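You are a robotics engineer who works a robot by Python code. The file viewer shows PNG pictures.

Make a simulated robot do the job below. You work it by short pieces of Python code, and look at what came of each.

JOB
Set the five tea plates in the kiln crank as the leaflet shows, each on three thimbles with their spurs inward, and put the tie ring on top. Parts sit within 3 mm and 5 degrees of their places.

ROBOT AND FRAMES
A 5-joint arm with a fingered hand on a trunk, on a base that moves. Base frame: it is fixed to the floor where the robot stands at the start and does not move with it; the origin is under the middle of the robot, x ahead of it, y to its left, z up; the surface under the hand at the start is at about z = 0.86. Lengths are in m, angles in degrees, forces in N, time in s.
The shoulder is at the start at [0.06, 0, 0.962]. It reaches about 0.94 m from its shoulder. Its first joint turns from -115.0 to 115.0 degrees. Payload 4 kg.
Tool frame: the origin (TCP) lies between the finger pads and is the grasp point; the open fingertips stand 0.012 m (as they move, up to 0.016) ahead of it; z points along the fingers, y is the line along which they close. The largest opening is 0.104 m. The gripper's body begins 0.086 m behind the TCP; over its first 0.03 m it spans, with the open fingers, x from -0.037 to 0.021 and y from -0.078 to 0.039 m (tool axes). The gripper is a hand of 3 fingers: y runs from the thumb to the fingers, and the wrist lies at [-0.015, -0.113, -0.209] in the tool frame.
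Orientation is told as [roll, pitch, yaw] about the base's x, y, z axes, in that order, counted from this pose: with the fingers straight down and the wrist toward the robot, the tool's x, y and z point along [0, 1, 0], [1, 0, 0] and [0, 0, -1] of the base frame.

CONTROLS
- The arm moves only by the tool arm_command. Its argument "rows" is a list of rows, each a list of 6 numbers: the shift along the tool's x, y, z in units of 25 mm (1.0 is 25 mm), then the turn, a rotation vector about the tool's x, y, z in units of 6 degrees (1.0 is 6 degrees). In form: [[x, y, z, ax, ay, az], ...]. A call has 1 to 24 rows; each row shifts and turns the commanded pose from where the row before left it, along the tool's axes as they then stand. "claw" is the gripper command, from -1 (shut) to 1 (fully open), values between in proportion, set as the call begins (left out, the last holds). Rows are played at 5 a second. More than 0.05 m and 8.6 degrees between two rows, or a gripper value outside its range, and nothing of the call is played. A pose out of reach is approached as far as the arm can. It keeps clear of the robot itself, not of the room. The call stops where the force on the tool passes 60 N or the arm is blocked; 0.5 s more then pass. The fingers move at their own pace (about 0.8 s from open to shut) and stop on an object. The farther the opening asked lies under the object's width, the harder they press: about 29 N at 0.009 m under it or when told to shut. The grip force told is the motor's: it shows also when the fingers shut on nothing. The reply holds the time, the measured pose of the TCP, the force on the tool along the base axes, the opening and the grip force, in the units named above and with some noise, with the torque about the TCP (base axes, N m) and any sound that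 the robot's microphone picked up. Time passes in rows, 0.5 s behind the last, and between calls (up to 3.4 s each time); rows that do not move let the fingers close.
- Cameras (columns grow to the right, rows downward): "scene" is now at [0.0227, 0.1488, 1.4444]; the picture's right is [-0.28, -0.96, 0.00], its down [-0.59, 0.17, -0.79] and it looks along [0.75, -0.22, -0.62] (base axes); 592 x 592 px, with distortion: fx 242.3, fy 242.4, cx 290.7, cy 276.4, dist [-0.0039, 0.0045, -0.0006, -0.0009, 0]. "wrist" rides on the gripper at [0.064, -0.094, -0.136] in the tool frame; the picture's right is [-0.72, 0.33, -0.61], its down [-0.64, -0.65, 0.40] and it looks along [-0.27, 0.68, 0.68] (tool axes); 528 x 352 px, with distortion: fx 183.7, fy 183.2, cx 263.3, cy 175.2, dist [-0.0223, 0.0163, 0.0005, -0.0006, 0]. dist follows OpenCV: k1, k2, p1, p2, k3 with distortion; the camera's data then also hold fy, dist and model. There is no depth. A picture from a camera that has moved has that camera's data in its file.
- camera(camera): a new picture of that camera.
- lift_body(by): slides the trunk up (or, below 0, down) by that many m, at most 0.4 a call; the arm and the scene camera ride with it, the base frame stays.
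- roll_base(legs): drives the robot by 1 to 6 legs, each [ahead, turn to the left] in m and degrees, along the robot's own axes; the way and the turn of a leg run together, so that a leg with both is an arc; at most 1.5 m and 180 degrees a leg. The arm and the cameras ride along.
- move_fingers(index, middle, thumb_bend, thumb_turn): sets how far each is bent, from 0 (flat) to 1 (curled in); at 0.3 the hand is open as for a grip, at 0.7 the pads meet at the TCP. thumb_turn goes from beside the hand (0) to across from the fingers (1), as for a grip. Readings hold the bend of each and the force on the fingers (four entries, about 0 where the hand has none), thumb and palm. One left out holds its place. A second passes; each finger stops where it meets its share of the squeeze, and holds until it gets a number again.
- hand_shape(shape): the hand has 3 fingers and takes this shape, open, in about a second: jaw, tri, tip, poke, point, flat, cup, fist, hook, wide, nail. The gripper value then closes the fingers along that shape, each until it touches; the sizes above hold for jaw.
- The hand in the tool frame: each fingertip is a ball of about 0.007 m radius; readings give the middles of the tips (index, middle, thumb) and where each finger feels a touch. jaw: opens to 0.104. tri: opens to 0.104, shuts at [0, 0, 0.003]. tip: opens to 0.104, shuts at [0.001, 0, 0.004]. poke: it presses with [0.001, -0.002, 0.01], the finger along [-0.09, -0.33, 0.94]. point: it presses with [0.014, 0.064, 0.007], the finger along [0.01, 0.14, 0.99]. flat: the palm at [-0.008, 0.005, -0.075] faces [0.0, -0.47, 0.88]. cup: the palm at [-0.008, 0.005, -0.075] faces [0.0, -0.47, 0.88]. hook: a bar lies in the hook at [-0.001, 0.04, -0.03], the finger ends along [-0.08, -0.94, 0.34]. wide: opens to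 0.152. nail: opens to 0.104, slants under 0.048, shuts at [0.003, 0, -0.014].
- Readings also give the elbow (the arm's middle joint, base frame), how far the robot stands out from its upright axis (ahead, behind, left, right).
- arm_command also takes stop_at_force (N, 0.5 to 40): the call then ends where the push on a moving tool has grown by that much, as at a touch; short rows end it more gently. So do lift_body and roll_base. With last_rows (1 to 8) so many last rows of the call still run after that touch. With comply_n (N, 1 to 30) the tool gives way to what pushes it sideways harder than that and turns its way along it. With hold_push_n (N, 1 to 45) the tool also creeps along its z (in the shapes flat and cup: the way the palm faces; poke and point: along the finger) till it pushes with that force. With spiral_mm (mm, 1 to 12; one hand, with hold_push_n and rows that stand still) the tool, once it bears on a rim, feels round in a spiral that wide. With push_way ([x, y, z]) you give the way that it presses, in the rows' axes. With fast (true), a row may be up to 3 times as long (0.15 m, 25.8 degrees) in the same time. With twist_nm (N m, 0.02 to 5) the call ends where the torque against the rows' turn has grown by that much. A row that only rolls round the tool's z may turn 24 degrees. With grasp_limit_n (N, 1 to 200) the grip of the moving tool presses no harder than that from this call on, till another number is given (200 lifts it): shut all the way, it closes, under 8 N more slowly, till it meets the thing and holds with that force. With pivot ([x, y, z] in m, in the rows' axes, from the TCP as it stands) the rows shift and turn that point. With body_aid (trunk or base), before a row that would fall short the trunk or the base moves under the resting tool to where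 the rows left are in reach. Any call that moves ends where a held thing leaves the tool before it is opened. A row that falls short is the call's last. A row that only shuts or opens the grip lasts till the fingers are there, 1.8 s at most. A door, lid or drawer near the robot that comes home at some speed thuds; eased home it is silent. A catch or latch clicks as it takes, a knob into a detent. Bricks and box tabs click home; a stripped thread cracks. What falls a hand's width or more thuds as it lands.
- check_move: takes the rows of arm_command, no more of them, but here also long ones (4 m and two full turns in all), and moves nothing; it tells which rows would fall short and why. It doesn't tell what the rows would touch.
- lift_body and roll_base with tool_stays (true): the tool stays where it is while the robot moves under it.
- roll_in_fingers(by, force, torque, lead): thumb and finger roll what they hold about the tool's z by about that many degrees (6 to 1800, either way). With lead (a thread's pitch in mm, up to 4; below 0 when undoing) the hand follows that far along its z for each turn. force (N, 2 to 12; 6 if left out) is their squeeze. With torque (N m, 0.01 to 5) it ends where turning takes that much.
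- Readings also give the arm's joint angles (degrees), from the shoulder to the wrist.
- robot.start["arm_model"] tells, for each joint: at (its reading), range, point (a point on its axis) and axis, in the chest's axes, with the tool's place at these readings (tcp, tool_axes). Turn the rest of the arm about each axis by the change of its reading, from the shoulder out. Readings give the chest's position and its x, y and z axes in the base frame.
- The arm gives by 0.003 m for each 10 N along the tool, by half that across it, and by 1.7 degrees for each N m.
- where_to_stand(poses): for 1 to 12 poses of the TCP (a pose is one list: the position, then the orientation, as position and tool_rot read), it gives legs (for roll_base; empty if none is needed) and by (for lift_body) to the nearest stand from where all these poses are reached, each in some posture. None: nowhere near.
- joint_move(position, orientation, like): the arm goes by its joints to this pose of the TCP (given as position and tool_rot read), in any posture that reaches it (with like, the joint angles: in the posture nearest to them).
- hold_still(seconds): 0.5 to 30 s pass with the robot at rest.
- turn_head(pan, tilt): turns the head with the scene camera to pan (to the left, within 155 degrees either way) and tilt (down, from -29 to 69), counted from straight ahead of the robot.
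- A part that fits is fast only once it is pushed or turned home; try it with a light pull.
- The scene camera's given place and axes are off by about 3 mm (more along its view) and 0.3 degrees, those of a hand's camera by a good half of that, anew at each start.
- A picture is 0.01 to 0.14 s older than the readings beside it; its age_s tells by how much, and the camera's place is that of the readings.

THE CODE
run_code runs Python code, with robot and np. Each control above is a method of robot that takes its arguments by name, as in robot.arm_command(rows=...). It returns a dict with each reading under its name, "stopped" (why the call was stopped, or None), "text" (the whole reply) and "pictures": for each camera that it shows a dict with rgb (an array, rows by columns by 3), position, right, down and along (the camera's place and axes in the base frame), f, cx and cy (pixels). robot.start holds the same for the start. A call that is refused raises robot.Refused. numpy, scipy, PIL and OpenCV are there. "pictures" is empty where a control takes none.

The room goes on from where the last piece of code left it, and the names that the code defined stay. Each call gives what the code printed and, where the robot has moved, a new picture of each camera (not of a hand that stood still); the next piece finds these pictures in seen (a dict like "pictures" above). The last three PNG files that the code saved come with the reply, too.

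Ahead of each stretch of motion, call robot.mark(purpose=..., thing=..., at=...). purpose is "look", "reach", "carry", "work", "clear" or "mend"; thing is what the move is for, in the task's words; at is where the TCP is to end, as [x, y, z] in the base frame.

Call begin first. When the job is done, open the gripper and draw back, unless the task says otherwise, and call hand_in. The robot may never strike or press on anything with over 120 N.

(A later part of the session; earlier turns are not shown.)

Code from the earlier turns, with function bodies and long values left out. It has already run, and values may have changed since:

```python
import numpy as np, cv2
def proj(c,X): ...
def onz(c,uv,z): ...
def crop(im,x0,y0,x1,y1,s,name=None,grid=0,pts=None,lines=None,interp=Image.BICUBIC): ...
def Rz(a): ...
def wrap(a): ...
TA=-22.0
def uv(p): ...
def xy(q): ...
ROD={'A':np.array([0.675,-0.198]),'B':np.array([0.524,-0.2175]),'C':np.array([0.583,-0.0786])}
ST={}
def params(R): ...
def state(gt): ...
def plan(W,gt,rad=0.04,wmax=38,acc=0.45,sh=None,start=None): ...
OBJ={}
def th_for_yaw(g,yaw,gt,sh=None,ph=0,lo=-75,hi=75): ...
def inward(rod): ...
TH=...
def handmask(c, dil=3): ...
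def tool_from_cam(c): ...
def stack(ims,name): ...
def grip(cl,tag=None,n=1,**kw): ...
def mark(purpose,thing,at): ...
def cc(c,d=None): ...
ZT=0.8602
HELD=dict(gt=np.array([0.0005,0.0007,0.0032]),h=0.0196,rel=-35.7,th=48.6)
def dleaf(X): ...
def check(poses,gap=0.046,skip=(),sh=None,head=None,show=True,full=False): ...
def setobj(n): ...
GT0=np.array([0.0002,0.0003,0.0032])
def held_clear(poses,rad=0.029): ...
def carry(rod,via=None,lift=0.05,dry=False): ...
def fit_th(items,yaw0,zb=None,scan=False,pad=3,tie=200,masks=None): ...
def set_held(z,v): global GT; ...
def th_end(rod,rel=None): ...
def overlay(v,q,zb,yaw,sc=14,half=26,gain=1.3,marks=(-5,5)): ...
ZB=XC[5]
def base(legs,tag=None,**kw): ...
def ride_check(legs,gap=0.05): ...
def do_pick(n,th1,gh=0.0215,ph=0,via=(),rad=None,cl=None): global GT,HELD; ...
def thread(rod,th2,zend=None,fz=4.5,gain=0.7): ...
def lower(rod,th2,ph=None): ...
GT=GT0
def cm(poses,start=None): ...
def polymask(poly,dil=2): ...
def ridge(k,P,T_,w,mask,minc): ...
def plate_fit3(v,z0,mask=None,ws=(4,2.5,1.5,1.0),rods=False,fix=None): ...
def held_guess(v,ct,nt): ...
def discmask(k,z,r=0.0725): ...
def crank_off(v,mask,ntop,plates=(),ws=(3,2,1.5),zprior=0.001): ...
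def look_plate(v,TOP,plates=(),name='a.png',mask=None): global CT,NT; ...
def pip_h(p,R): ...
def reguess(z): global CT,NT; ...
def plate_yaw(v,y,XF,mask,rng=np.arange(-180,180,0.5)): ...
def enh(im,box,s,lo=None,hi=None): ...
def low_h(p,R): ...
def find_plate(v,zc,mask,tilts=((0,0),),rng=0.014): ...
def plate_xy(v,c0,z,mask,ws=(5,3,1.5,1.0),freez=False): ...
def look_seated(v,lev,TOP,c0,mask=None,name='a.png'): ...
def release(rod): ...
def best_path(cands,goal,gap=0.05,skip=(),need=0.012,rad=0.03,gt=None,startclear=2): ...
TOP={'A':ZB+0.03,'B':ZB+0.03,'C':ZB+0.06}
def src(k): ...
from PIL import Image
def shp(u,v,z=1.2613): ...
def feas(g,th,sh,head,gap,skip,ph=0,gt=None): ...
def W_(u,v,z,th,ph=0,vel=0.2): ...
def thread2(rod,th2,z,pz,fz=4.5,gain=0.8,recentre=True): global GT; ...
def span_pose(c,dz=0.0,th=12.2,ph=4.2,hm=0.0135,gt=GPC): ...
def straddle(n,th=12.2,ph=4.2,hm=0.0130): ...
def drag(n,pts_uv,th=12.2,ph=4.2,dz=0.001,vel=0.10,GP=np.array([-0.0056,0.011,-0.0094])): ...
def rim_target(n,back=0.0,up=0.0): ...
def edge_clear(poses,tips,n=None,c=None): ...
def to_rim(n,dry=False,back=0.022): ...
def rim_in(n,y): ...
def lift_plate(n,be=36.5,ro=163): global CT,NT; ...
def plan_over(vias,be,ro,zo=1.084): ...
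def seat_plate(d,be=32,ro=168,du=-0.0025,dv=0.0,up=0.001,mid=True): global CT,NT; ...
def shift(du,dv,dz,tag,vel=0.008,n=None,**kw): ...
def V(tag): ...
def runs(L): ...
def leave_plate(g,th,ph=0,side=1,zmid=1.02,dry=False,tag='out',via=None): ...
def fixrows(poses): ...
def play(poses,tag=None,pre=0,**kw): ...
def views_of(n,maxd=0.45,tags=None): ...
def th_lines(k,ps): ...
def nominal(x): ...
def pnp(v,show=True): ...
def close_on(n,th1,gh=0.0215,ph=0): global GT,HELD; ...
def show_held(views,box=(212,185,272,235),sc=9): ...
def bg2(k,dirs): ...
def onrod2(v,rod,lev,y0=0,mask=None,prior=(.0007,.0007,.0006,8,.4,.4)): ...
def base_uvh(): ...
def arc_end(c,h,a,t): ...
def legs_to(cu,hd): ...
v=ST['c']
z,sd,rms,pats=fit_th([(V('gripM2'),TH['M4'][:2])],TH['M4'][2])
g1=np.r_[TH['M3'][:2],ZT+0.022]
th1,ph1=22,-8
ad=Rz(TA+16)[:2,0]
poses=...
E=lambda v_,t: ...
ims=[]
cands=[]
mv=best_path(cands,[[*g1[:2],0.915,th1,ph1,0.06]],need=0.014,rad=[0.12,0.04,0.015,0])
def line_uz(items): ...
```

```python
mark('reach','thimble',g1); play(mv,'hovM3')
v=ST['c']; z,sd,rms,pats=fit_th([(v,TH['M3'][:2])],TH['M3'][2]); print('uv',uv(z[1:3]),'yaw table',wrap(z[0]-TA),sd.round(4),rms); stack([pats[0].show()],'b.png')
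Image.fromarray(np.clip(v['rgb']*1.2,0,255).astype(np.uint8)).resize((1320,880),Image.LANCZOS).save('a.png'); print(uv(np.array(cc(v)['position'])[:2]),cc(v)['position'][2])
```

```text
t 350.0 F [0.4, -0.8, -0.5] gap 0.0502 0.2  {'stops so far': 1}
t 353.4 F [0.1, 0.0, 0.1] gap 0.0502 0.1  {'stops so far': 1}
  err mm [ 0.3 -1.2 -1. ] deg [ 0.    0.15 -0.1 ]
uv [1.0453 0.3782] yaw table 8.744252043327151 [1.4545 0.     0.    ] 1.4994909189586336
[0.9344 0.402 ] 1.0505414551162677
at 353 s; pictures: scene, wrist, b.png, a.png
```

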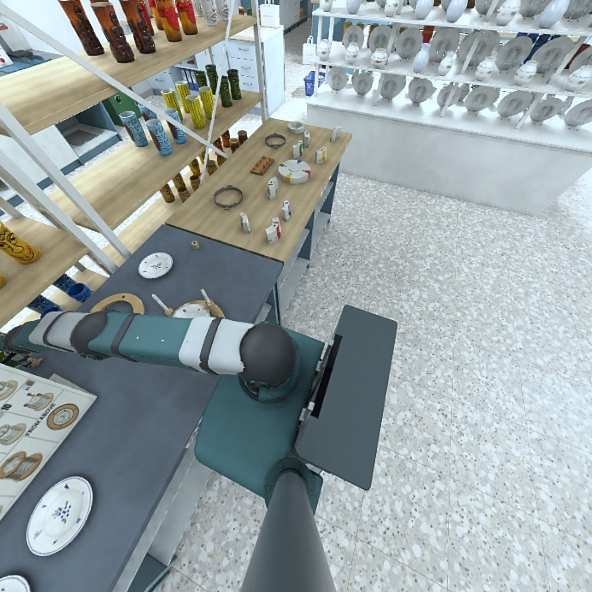

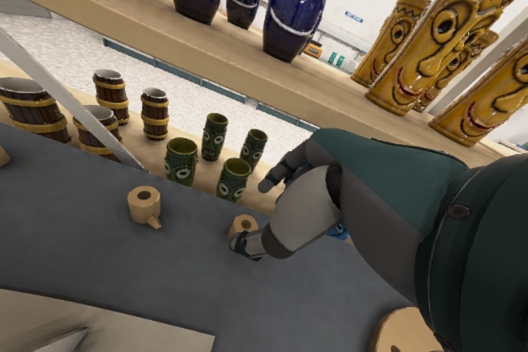

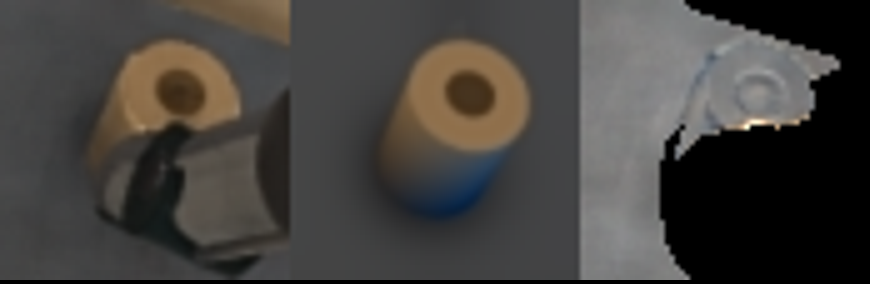

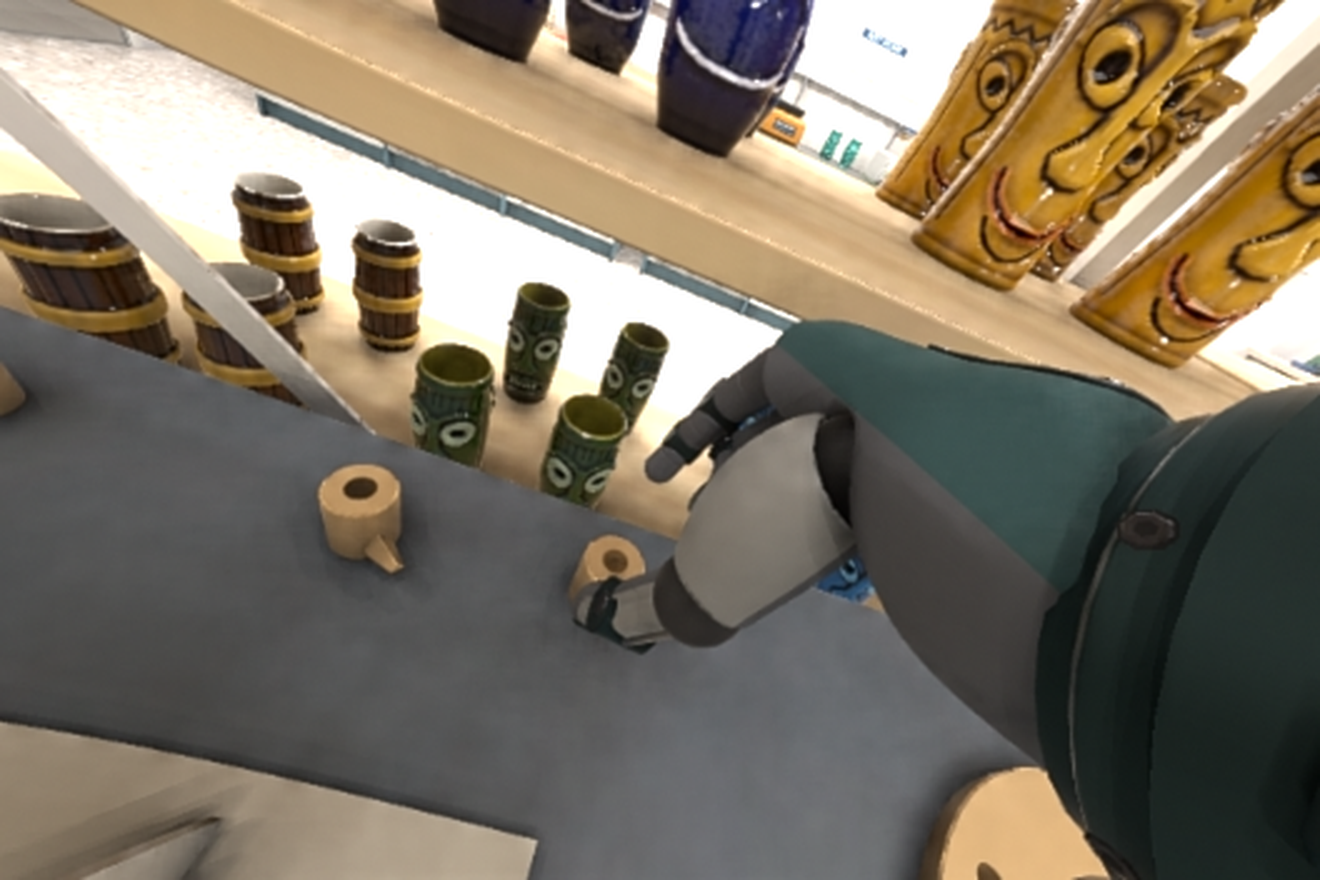

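```python
TH['M3'][:2]=list(z[1:3]); k=cc(v)
zz,sd,rms,pats=fit_th([(v,TH['M4'][:2])],TH['M4'][2]); print('M4',uv(zz[1:3]),wrap(zz[0]-TA),sd[0],rms); TH['M4']=[zz[1],zz[2],zz[0]]; setobj('M4')
print('X1 foot edge',uv(onz(k,np.array([[9.5,159.5],[2,166]]),ZT)[:,:2]),'strut',uv(onz(k,np.array([[88,328.]]),ZT+0.003)[:,:2]),'base corner',uv(onz(k,np.array([[214.5,335.5]]),ZT+0.002)[:,:2]))
ok=do_pick('M3',th1,gh=0.022,ph=ph1); print(ok)
if ok: vM3=ST['c']; stack([overlay(vM3,(ST['p']+ST['R']@GT)[:2],ZT,TH['M3'][2],gain=1.8),np.array(crop(np.clip(vM3['rgb']*1.6,0,255),0,80,200,250,6,grid=10))],'a.png')
```

```text
M4 [1.0399 0.4794] -125.93280928202398 0.14069622918849578 2.4506741274138033
X1 foot edge [[1.0514 0.6167]
 [1.0427 0.613 ]] strut [[0.9493 0.4594]] base corner [[0.9598 0.3764]]
3 rows; joint margins [ 98.  61.  24. 104. 143.] | clear: table 10(ttip@2) leaf 15(wrist@0) shelf 22(finger@0) M4 72(ttip@1) rodC 90(fore@2)
t 354.4 F [-0.6, 0.1, -0.9] gap 0.0502 0.1  {'stops so far': 1}
  err mm [0.6 0.8 1.3] deg [ 0.07 -0.27 -0.07]
 before [   1.1117   -0.0408 -143.3667] 2.8 off along/across mm [ 0.5 -0.5] h 0.0233 rms 2.4
t 356.3 stop None p [1.1106, -0.0413, 0.8866] [22.3, -8.2, -31.4] F [0.7, -0.5, -0.3] [0.01, -0.07, -0.02] gap 0.0231 6.2
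  tips [[-0.0008, 0.0173, 0.0037], [-0.0089, -0.0036, -0.0534], [-0.0009, -0.0188, 0.0032]] ff [5.7, 0.0, 0.0, 0.0, 5.7, 0.1]
 after [   1.1112   -0.0407 -146.7187] 2.2 2.3 {'n': 'M3', 'gt': array([-0.0007,  0.0001,  0.0028]), 'h': 0.02352932173250588, 'rel': -115.42143325484487, 'th': 22.208354459711764, 'ph': -8.192239798483836, 'rel0': -112.06950838889556}
True
at 356 s; pictures: scene, wrist, b.png, a.png
```

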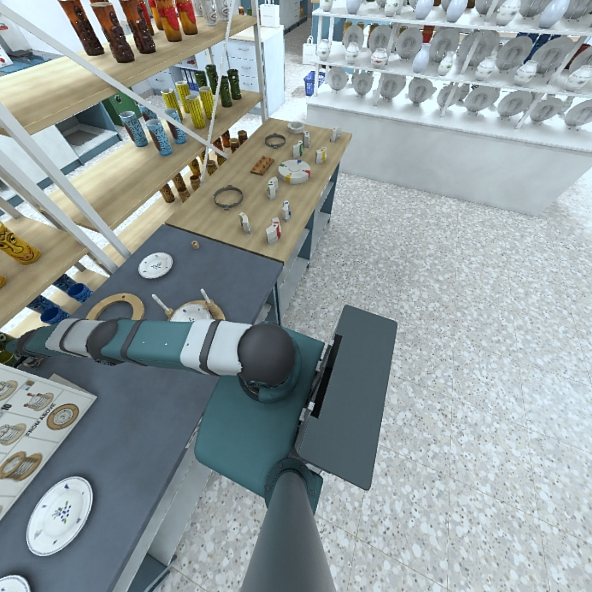

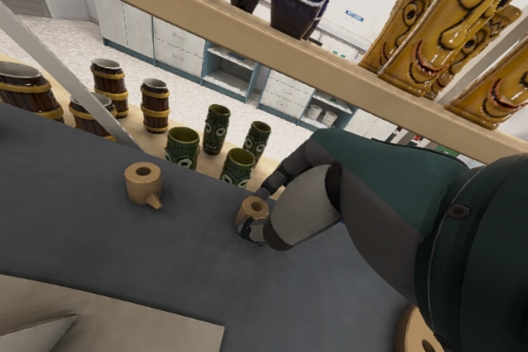

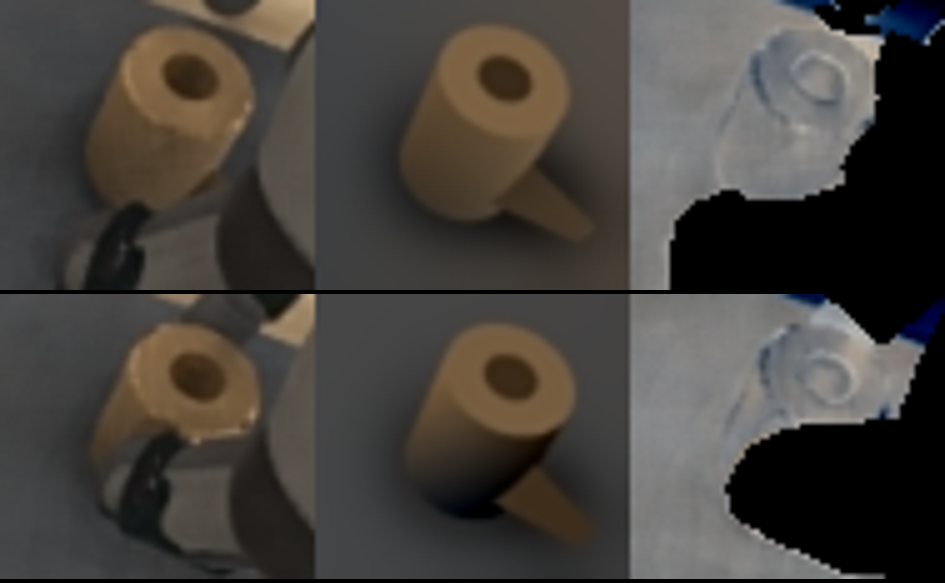

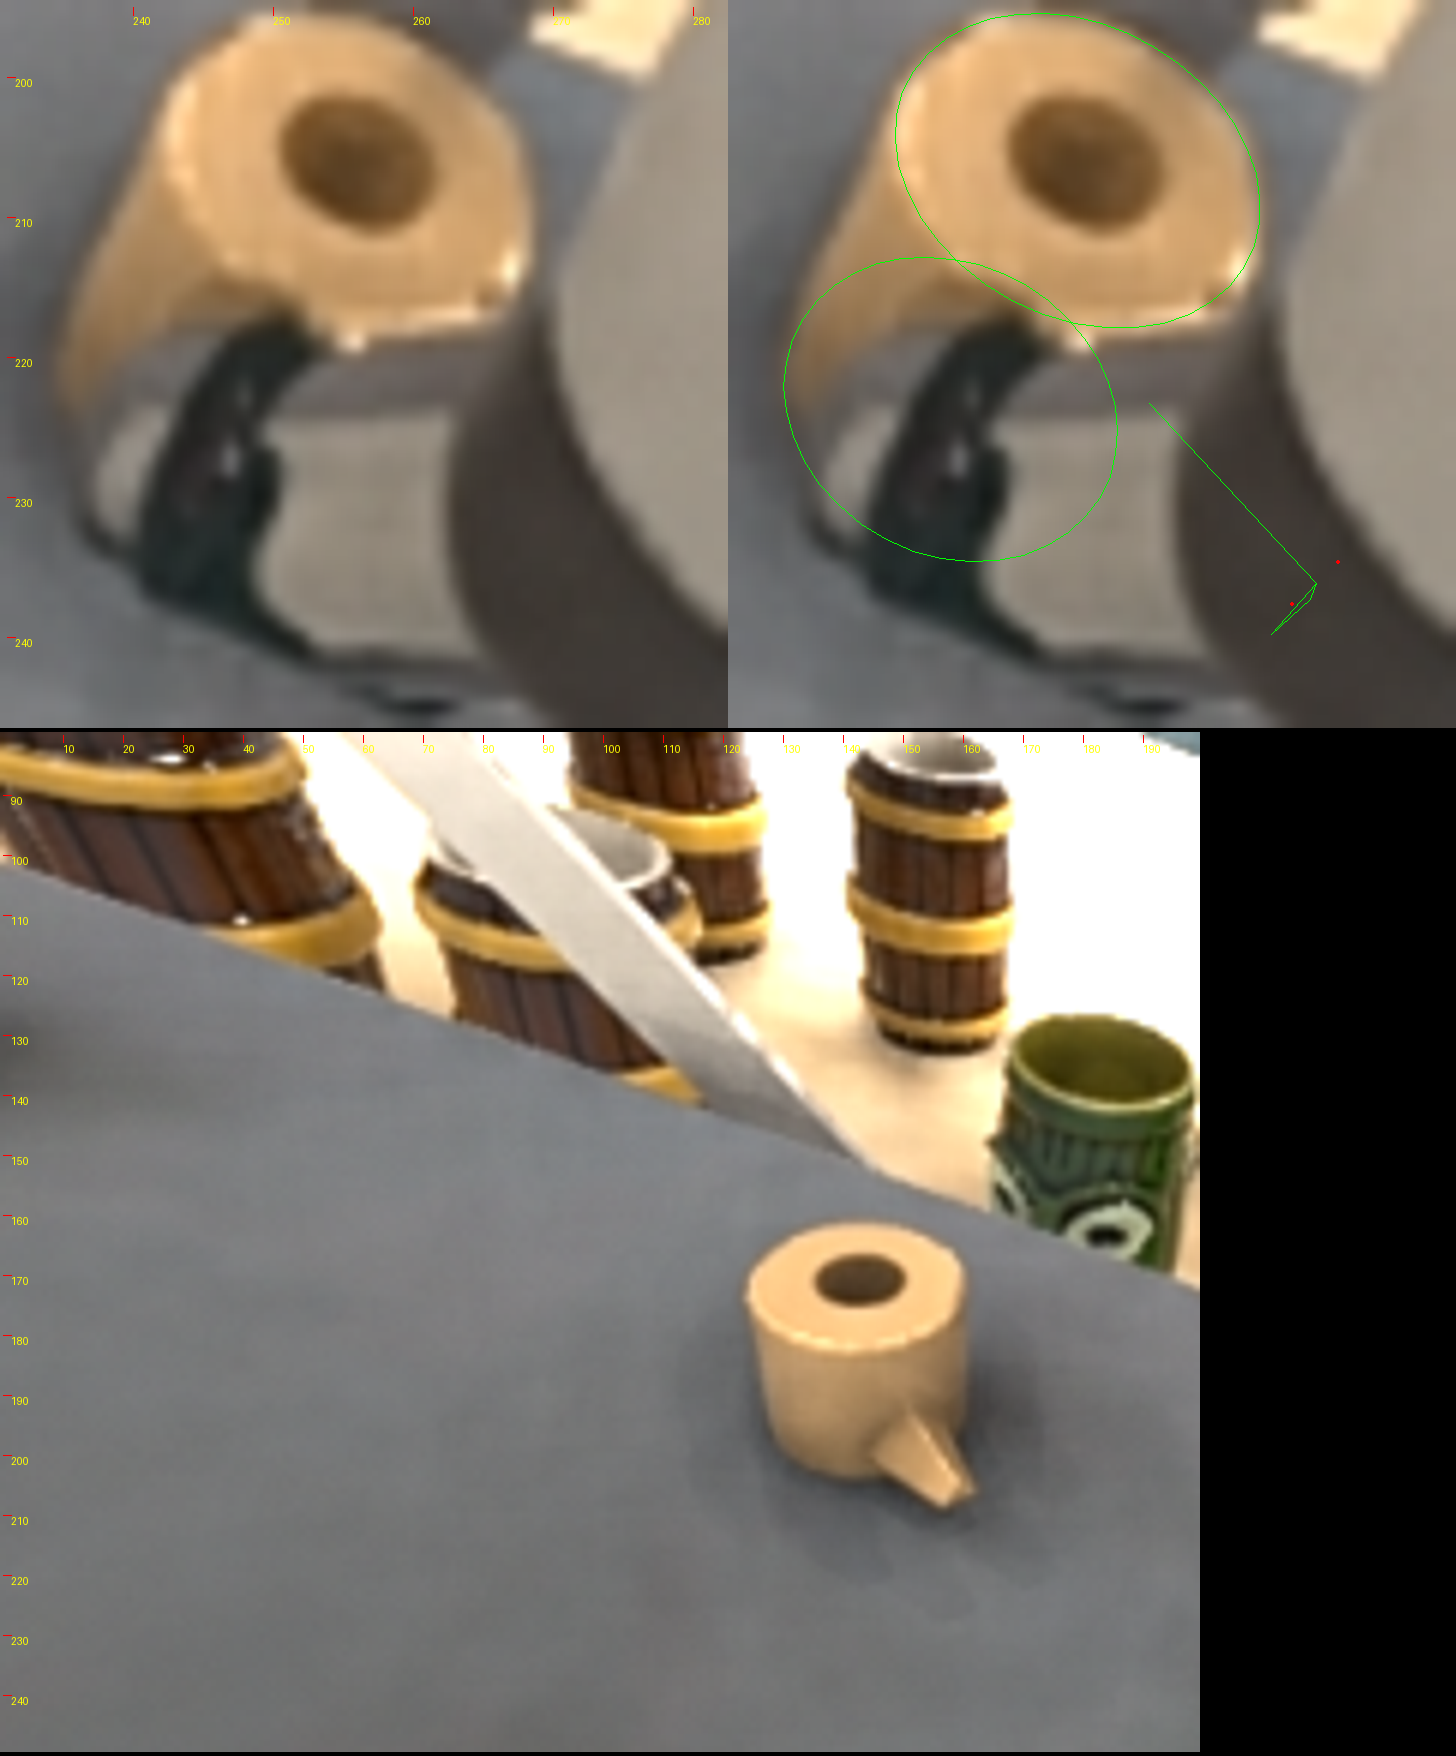

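```python
HELD['rel']=float(wrap(TH['M3'][2]-params(ST['R'])[0])); print(HELD['rel'])
TH['X1']=[*xy([1.042,0.626]),None]; OBJ['X1']=(xy([1.042,0.626]),0.02,0.89)
s=state(GT); su=uv(s[:2]); th,ph=HELD['th'],HELD['ph']
poses=plan([W_(su[0],su[1]-0.003,s[2]+0.03,th,ph,0.08),W_(1.043,0.31,0.925,th,ph,0.12),W_(1.01,0.25,0.98,th,ph,0.18),W_(0.93,0.26,1.112,th,ph,0.2)],GT,rad=[0.015,0.02,0.05,0]); c_=check(poses,0.026); print(held_clear(poses)); assert c_[0]>0.01 and c_[1]>1
sh2=shp(0.0,0.32); gA=np.r_[ROD['A'],ZB+0.06+0.023]
for u_,v_ in ((0.0,0.30),(0.0,0.32),(0.0,0.34)): print(u_,v_,[(t,round(r[0]*1000),round(float(wrap(inward('A')-TA-r[2])))) for t in (40,45,50,55) for r in [feas(gA,t,shp(u_,v_),TA-49,0.05,['sA'],ph=ph)]])
mark('carry','thimble',np.r_[ROD['A'],ZB+0.06+HELD['h']+0.003]); play(poses,'upM3')
legs=legs_to(np.array([0.0,0.325])-0.06*np.array([np.cos(np.radians(-49)),np.sin(np.radians(-49))]),-49); print(legs); rc=ride_check(legs,0.026)
show_held([vM3,ST['c']],box=(222,185,282,235))
```

```text
-115.09852827408069
13 rows; joint margins [ 98.  57.  27. 106. 143.] | clear: leaf 13(cam@3) table 20(ttip@0) shelf 22(finger@3) M4 71(ttip@0) ring 90(ttip@5)
(0.0528, 'M4', 0)
0.0 0.3 [(40, 18, -122), (45, 18, -119), (50, 13, -116), (55, 7, -114)]
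0.0 0.32 [(40, 17, -120), (45, 16, -117), (50, 11, -115), (55, 5, -113)]
0.0 0.34 [(40, 14, -119), (45, 13, -116), (50, 9, -113), (55, 2, -111)]
t 359.4 F [-0.3, -0.6, -0.1] gap 0.0231 6.0  {'stops so far': 1}
  err mm [-0.7 -0.6 -1.3] deg [-0.05  0.11  0.18]
[[np.float64(-0.0653), -49.1], [np.float64(-0.26), 0]]
ride: arm (np.float64(0.101), 'rodB', 'ttip') base to uprights -0.005 end uv [-0.0393  0.3703] shoulder [0.0026 0.3249] head -49.000000000000014 tcp [ 0.5292 -0.1163]
at 359 s; pictures: scene, wrist, b.png
```

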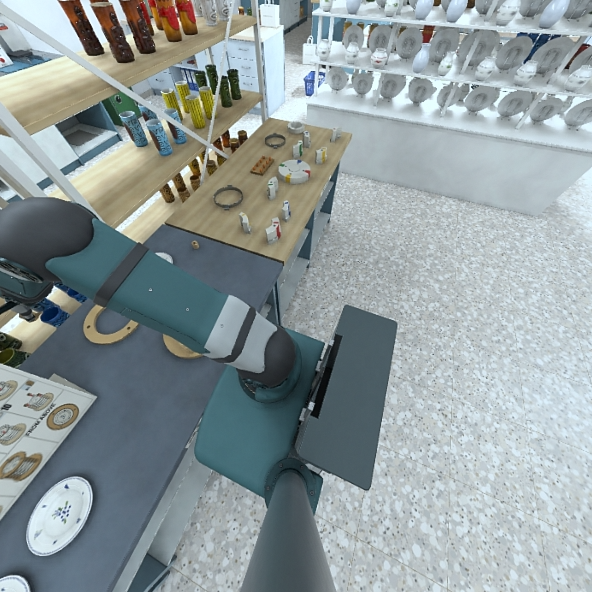

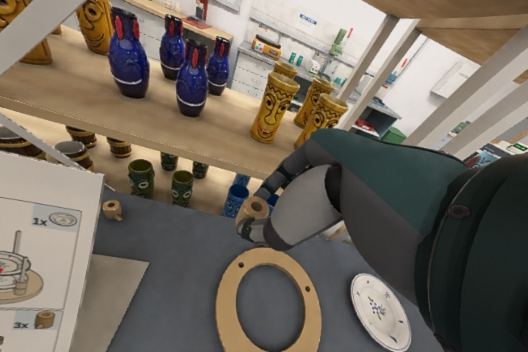

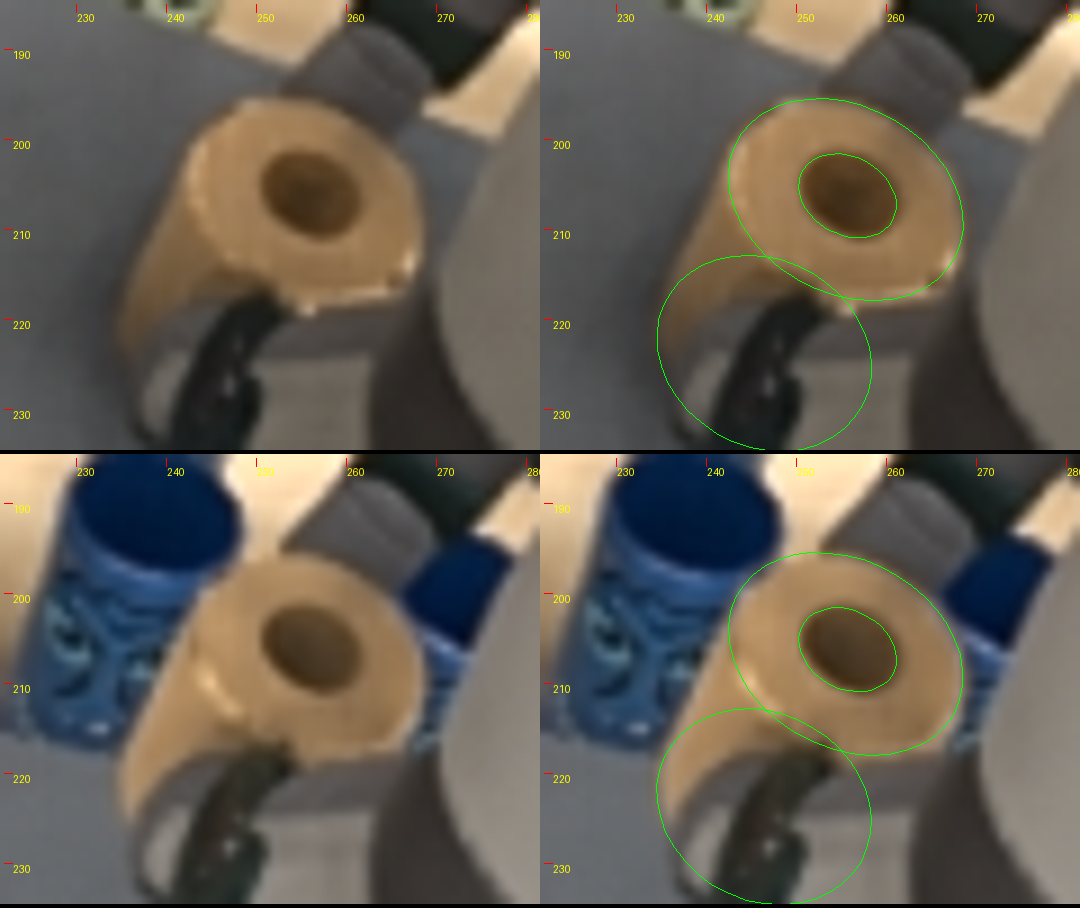

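```python
hd=-54; legs=legs_to(np.array([0.0,0.325])-0.06*np.array([np.cos(np.radians(hd)),np.sin(np.radians(hd))]),hd); print(legs); rc=ride_check(legs,0.026)
if rc[1]>0.007 and rc[0]>0.03:
    r=base(legs,'stA2'); print(th_end('A'))
    if not r['stopped']: z=carry('A',via=[],lift=0); show_held([vM3,ST['c']],box=(222,185,282,235))
```

```text
[[np.float64(-0.1111), -54.1], [np.float64(-0.2191), 0]]
ride: arm (np.float64(0.142), 'shelf', 'finger') base to uprights 0.019 end uv [-0.0353  0.3736] shoulder [0.0025 0.3248] head -54.0 tcp [ 0.4887 -0.1607]
t 363.8 stop None p [0.3868, -0.3357, 1.1138] [22.0, -8.1, -93.5] F [-0.9, -0.1, -0.1] [-0.03, 0.0, -0.02] gap 0.023 6.1
base [0.1121, 0.3612, -77.1] shoulder uv [0.0042 0.3283] 1.2615420000000002 head -55.099999999999994 q [-6.7, 38.7, 0.0, 95.2, 0.0, -3.5, 29.2] {'stops so far': 1}
48.10676172328795
10 rows; joint margins [ 80.  57.  52. 111. 143.] | clear: rodA 24(ttip@9) rodB 48(ttip@4) rodC 108(thumb@9) sB 128(ttip@4) sA 135(ttip@9)
held (0.0297, 'rodA', 7)
t 366.2 F [-0.2, 0.0, -0.5] gap 0.023 6.2  {'stops so far': 1}
  err mm [-0.5 -3.8  0.4] deg [-0.13  0.07 -0.12]
pnp [-0.  -0.2 -0.5  1.6  0.3  0. ] [(279, 0.23)]
in tool [-0.0007  0.0005  0.0026] rel -115.8 +- 5.6 yaw -184.3 tilt [-0.6 -2.2] rms 3.26
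bottom-rod mm [ 0.5 -4.6] state-rod [-0.5 -4. ] 1.0874251124043892
at 366 s; pictures: scene, wrist, a.png, b.png
```

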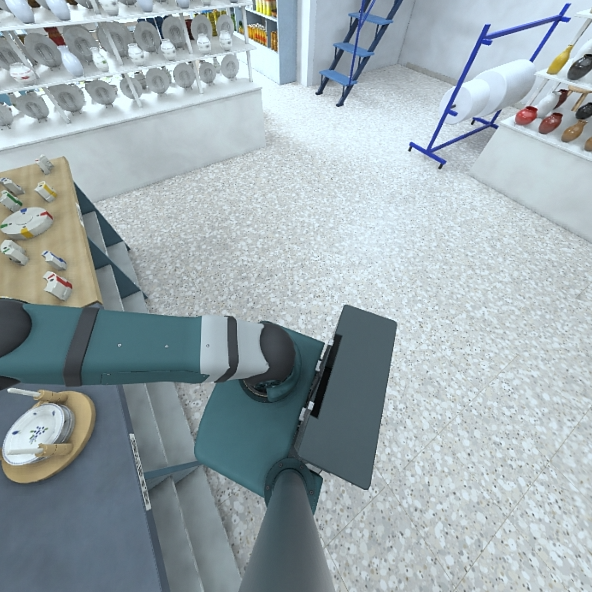

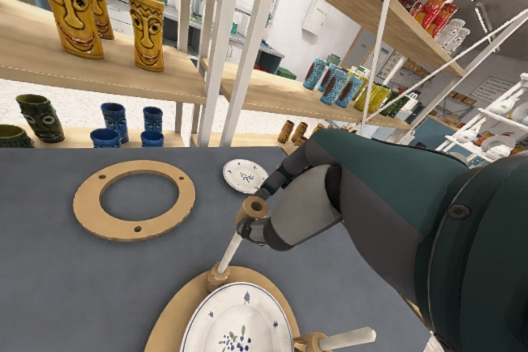

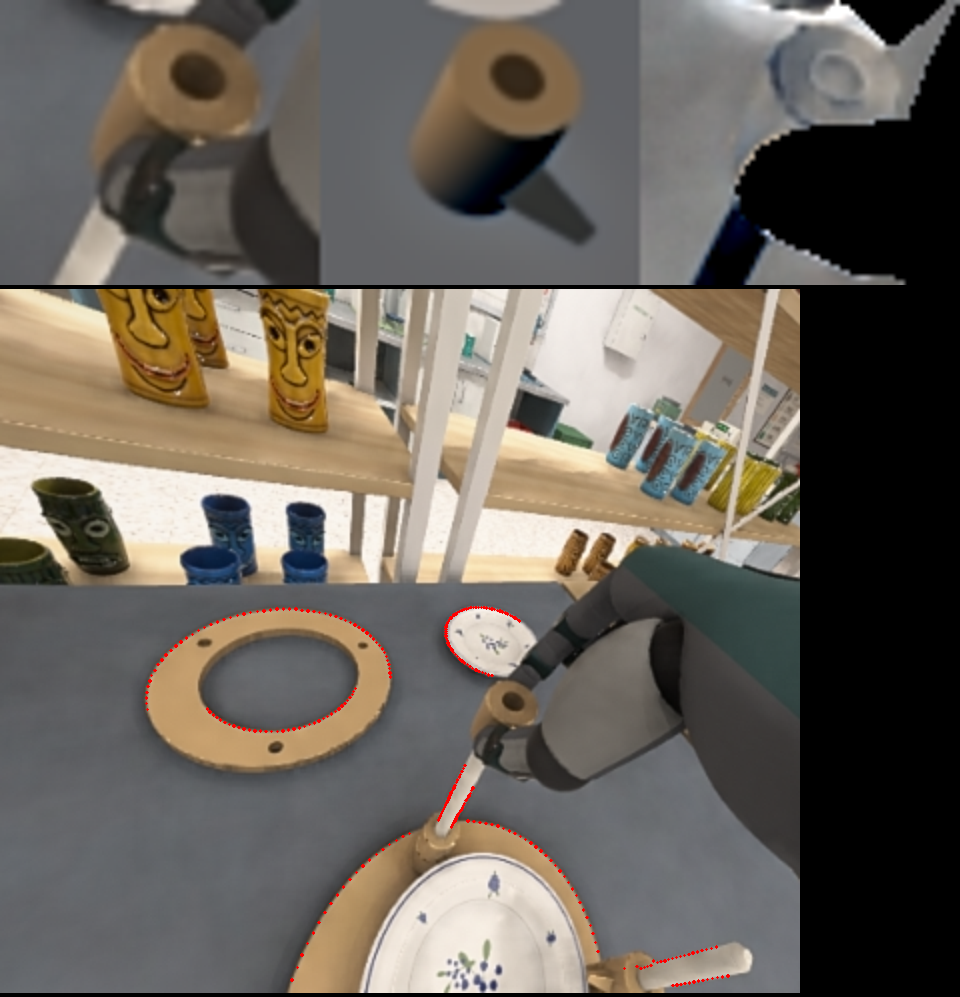

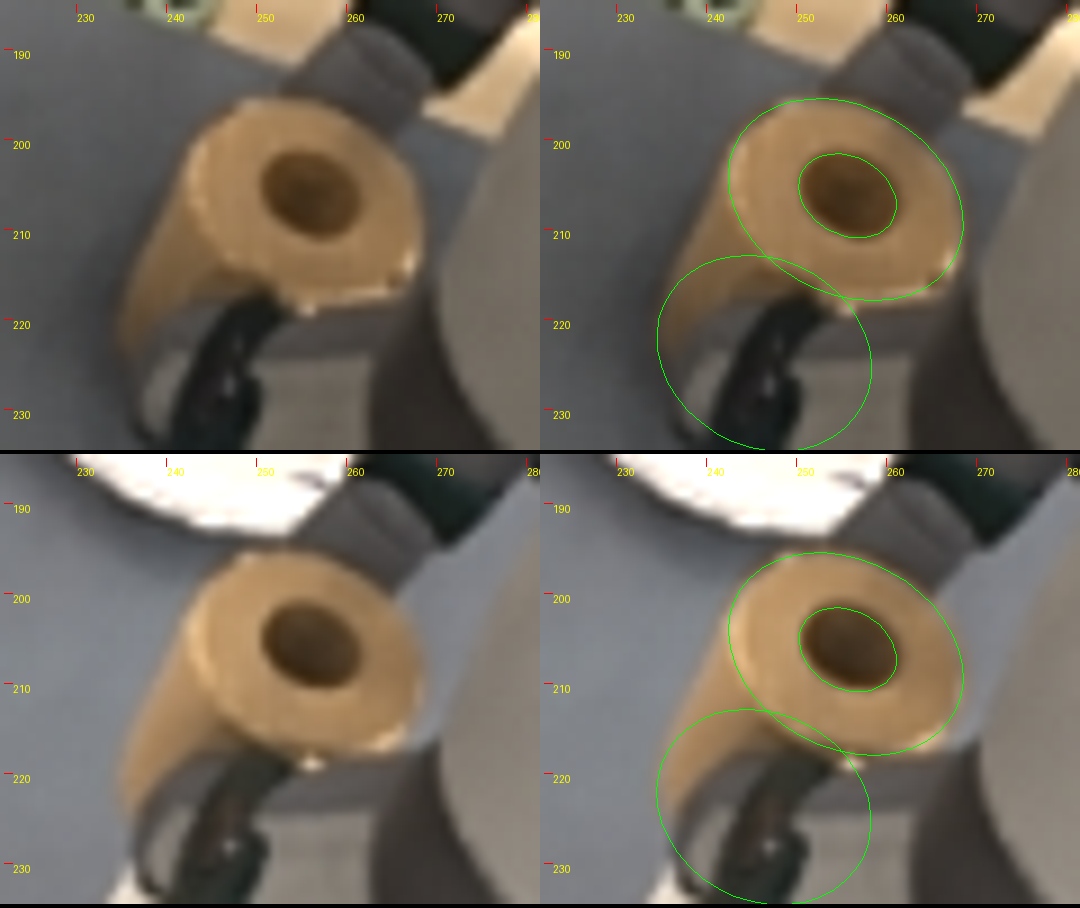

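```python
rel=HELD['rel']; set_held(z,ST['c']); HELD['rel']=rel; th2=th_end('A'); print(th2); z=thread('A',th2)
if not ST['r']['stopped'] and abs(state(GT)[3]-th2)<2: v_p=ST['c']; z=lower('A',th_end('A'))
```

```text
held [-0.0007  0.0005  0.0028] 0.0233 -115.8
48.21753519156656
16 rows; joint margins [ 80.  67.  57.  85. 117.] | clear: rodA 20(mid@11) rodC 43(flange@15) rodB 51(palm@15) pl 94(ttip@15) sB 107(palm@15)
t 370.0 F [-0.24, -2.74, 1.12] gap 0.0205 6.5  {'stops so far': 1}
  err mm [-0.2  3.1 -0. ] deg [ 0.24 -0.27  0.  ]
pnp [ 0.2 -0.6 -0.2  0.3  0.1 -1.5] [(170, 0.17)]
state-rod [-0.1  1.1] [ 1.0363 48.4966 -7.9521] ff [7.2, 0.0, 0.0, 0.0, 4.1, 0.0] yaw err by rel -0.2
in tool [0.0001 0.0008 0.0025] rel -117.7 +- 6.7 yaw -205.1 tilt [-0.1  0.2] rms 2.96
yaw err -2.8 off [0.2 0.9]
6 rows; joint margins [ 80.  74.  57.  81. 116.] | clear: rodC 15(flange@5) rodA 22(mid@4) pl 30(ttip@5) rodB 44(palm@4) sC 52(flange@5)
t 371.6 F [-1.4, -0.9, 0.0] gap 0.0201 5.8  {'stops so far': 1}
  err mm [ 0.5  0.2 -0.3] deg [-0.01  0.26  0.06]
t 373.2 F [1.2, 0.8, 2.0] gap 0.0213 5.2 STOP stopped in row 5: the force on the tool changed by as much as was aske {'stops so far': 1}
  err mm [-0.3 -0.4  4. ] deg [-0.44 -0.05  0.13]
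pnp [ 0.5 -0.2  0.   0.2  0.5 -1.1] [(186, 0.22)]
seat: state-rod [ 0.2 -0.6] z-zs mm -0.9 [48.2736 -8.6171] yaw err by rel 0.1
A off mm [-0. -0.] zb 0.9416 yaw err -0.9 +- 4.4 tilt [-0.2  0. ] rms 2.42
at 373 s; pictures: scene, wrist, a.png
```

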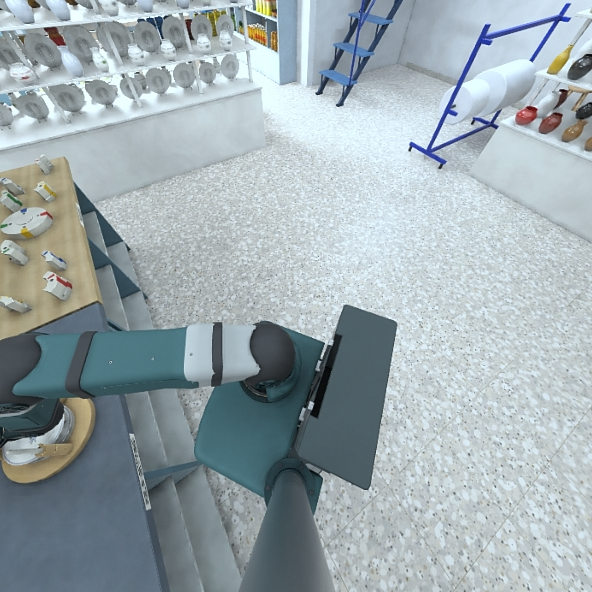

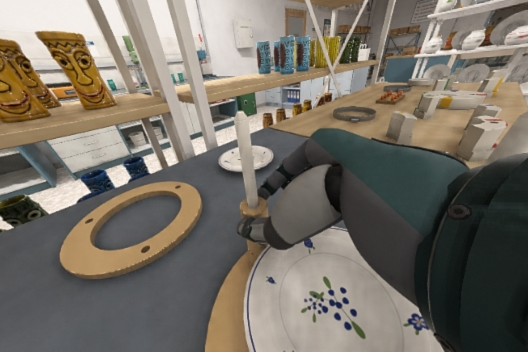

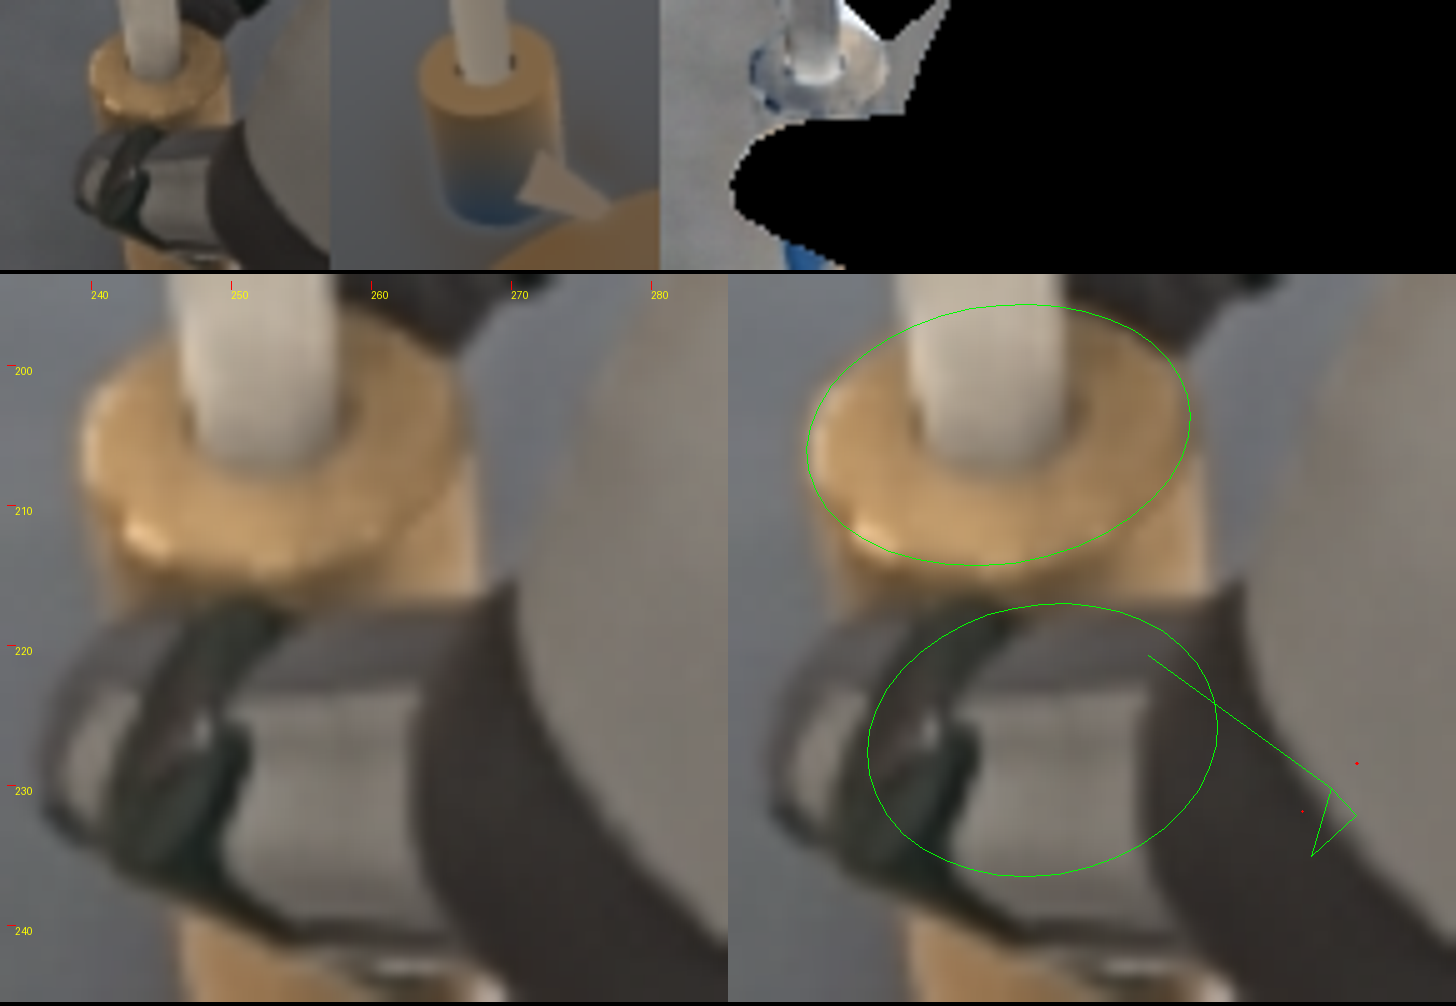

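```python
release('A'); TOP['A']=ZB+0.09; vr=ST['c']
s=state(GT0); su=uv(s[:2]); cands=[]
for du in (-0.008,0,0.006):
  for dv in (-0.006,0,0.006):
    for th in (46,40):
      for t2 in (35,25):
        cands.append([W_(su[0]+du,su[1]+dv,s[2]+0.045,th,-7,0.12),W_(su[0]+du,su[1]+dv,1.078,t2,-4,0.2)])
mv=best_path(cands,[W_(0.705,0.085,1.09,10,0,0.2)],skip=['sA'],need=0.014); c_=check(mv,0.05); assert c_[0]>0.005 and c_[1]>1
mark('clear','thimble',mv[-1][0]); play(mv,'outA2')
v=ST['c']; v['use']=['ring','P5']; v['mask']=handmask(v,4); M=pnp(v); stack([overlay(v,ROD[k],ZB+0.06,inward(k),sc=14,half=22) for k in 'AB'],'a.png')
zf,pt=onrod2(v,'A',2); stack([pt.show()],'b.png')
```

```text
gap 0.0497 [0.0, 0.0, 0.0, 0.1, 0.1, 0.1]
best 16.3 ('rodC', 'flange') 9 rows [([0.69, 0.06], [1.01, 40.0, -7.0]), ([0.69, 0.06], [1.078, 25.0, -4.0])]
9 rows; joint margins [ 78.  67.  59.  82. 118.] | clear: sA 10(ttip@0) rodC 16(flange@0) rodA 18(ftip@0) pl 28(ttip@0) rodB 41(palm@1)
t 376.8 F [0.9, 0.4, -0.1] gap 0.0498 0.2  {'stops so far': 1}
  err mm [ 0.6 -0.1  0.5] deg [0.06 0.08 0.01]
pnp [-1.  -1.  -0.4  1.   0.2  0.1] [(211, 0.29)]
outA2 A off [-0.5  0.3] dz -0.7 yaw err -4.0 +- 0.5 [-0.  -0.3] 4.2
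at 377 s; pictures: scene, wrist, a.png, b.png
```

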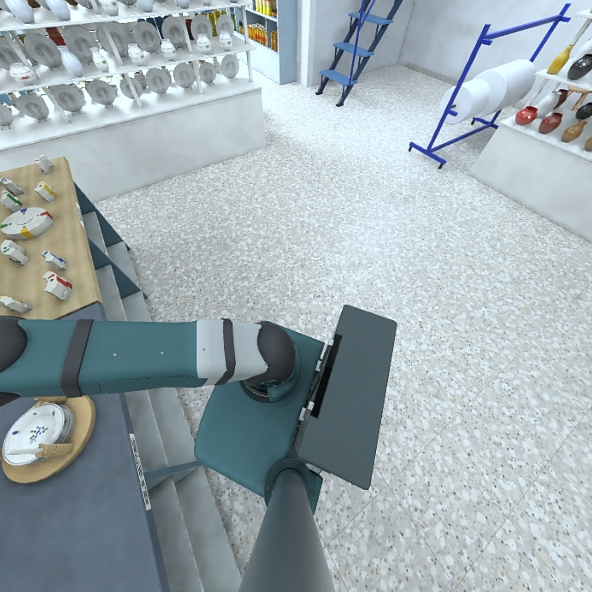

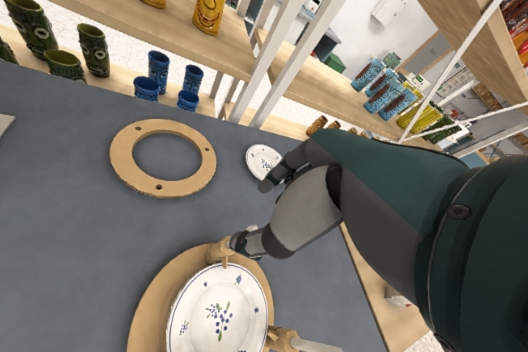

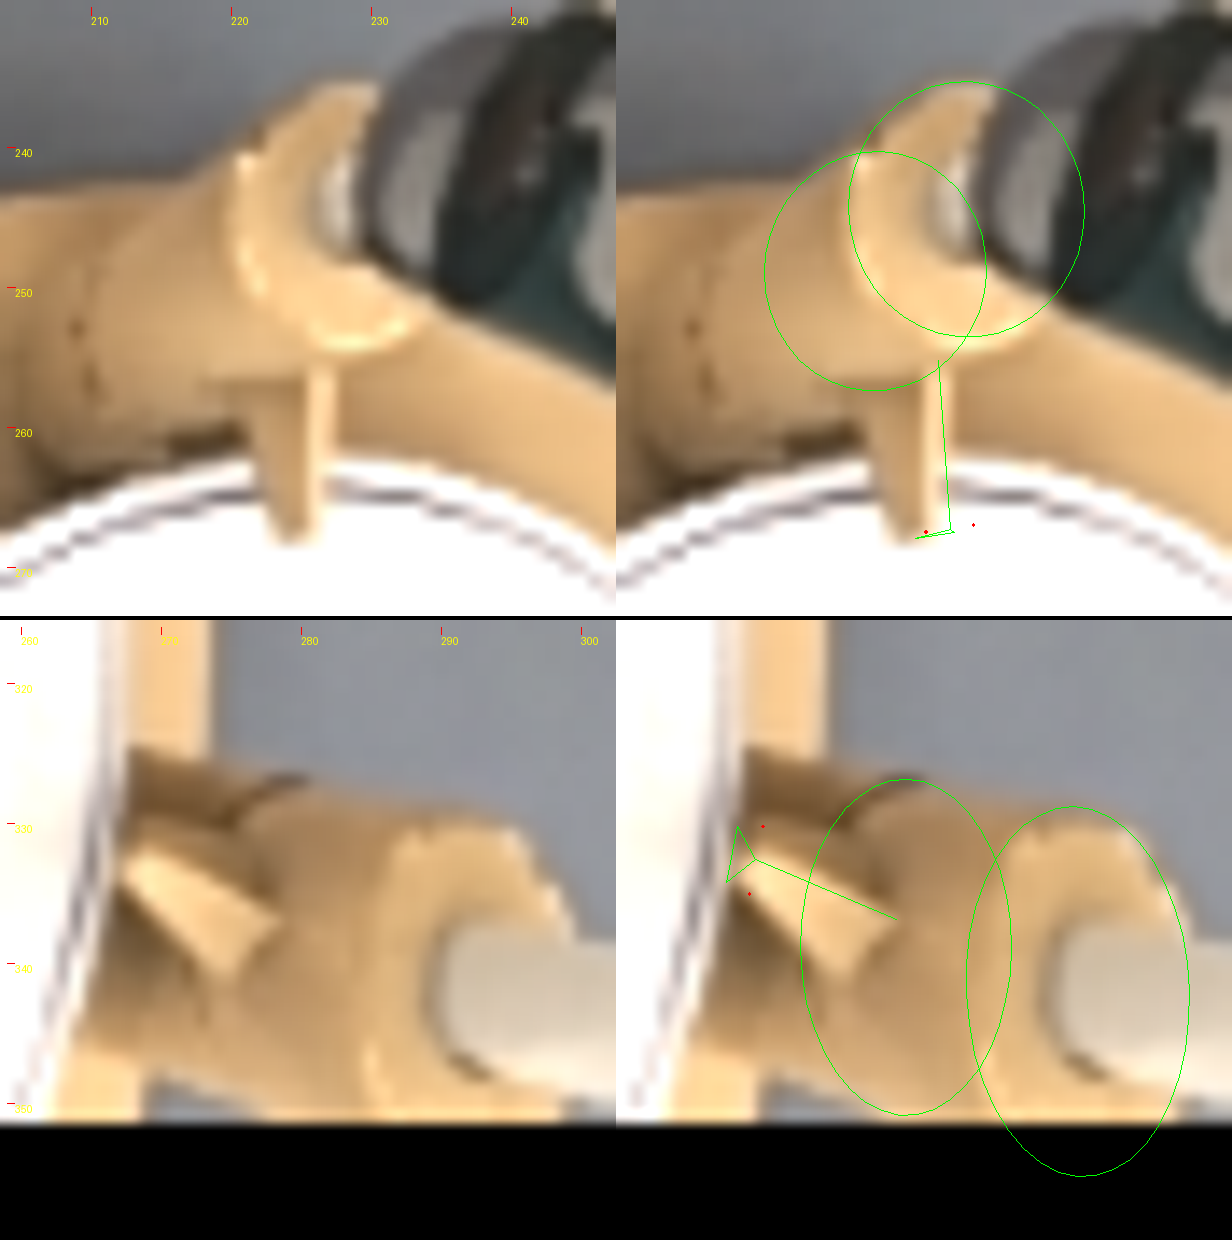

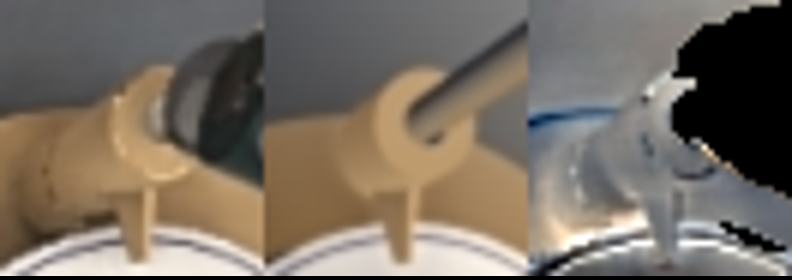

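```python
def repinch(rod,dy,th_a,lev=None):
    global GT,HELD
    lev=ST['lev'] if lev is None else lev; q=ROD[rod]; qu=uv(q); g=np.r_[q,ZB+0.03*lev+0.022]; cands=[]
    for du in (-0.006,0,0.006):
      for dv in (-0.008,0,0.008):
        cands.append([W_(qu[0]+du,qu[1]+dv,1.072,th_a,0,0.15),W_(qu[0]+du*0.5,qu[1]+dv*0.5,g[2]+0.03,th_a,0,0.12)])
    mv=best_path(cands,[[*g,th_a,0,0.05]],skip=['s'+rod],need=0.012); c_=check(mv,0.05); assert c_[0]>0.004 and c_[1]>1
    mark('mend','thimble',mv[-1][0]); play(mv,'re'+rod); v=ST['c']; v['use']=['ring','P5']; v['mask']=handmask(v,4); pnp(v)
    p_,R_=tool_from_cam(v); off=Rz(-params(R_)[0])[:2,:2]@((p_+R_@GT0)[:2]-q); print('pinch-rod along/across mm',(off*1000).round(1))
    if abs(off[1])>0.0018 or abs(off[0])>0.003: print('not centred'); return False
    grip(-1,'regrip'+rod,grasp_limit_n=4); yw=params(ST['R'])[0]; s=state(GT0); GT=ST['R'].T@(np.r_[q,s[2]]-ST['p'])
    th_b=th_for_yaw(np.r_[q,s[2]],yw+dy,GT); print('theta',s[3],'->',th_b)
    poses=plan([[*q,s[2],th_b,0,0.02]],GT,wmax=8); c_=check(poses,0.026,skip=['s'+rod]); assert c_[0]>0.003
    play(poses+[poses[-1]],'turn'+rod); print('turned',round(params(ST['R'])[0]-yw,1)); return True
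ok=repinch('A',4.2,37)
```

```text
best 18.2 ('rodA', 'mid') 12 rows [([0.698, 0.066], [1.072, 37.0, 0.0]), ([0.698, 0.066], [0.994, 37.0, 0.0])]
12 rows; joint margins [ 78.  68.  63.  94. 121.] | clear: sA 10(ftip@10) rodA 18(mid@7) pl 24(ttip@11) rodC 24(wrist@11) rodB 47(flange@11)
t 379.7 F [0.4, -0.4, 1.2] gap 0.0498 0.0  {'stops so far': 1}
  err mm [ 0.7  0.8 -0.6] deg [0.03 0.02 0.11]
pnp [ 0.2  0.3  0.2  0.9  0.6 -1.9] [(204, 0.3)]
pinch-rod along/across mm [-1.  1.]
t 381.4 stop None p [0.6716, -0.2007, 0.9672] [37.0, 0.0, -84.2] F [0.7, -2.5, -0.1] [-0.02, -0.02, 0.0] gap 0.017 3.5
  tips [[-0.0002, 0.016, 0.0054], [-0.0077, -0.003, -0.0511], [0.0003, -0.0199, 0.0029]] ff [6.0, 0.0, 0.1, 0.0, 3.4, 0.0]
theta 36.99128383733182 -> 31.23945850460075
5 rows; joint margins [ 80.  81.  68. 103. 122.] | clear: rodA 7(ttip@4) pl 24(ttip@4) rodC 25(wrist@0) rodB 47(flange@0) sB 69(palm@0)
t 382.7 F [1.3, -1.9, 0.5] gap 0.018 4.2  {'stops so far': 1}
  err mm [-0.2  0.2  0.1] deg [ 0.06 -0.32 -0.3 ]
turned 3.9
at 383 s; pictures: scene, wrist
```

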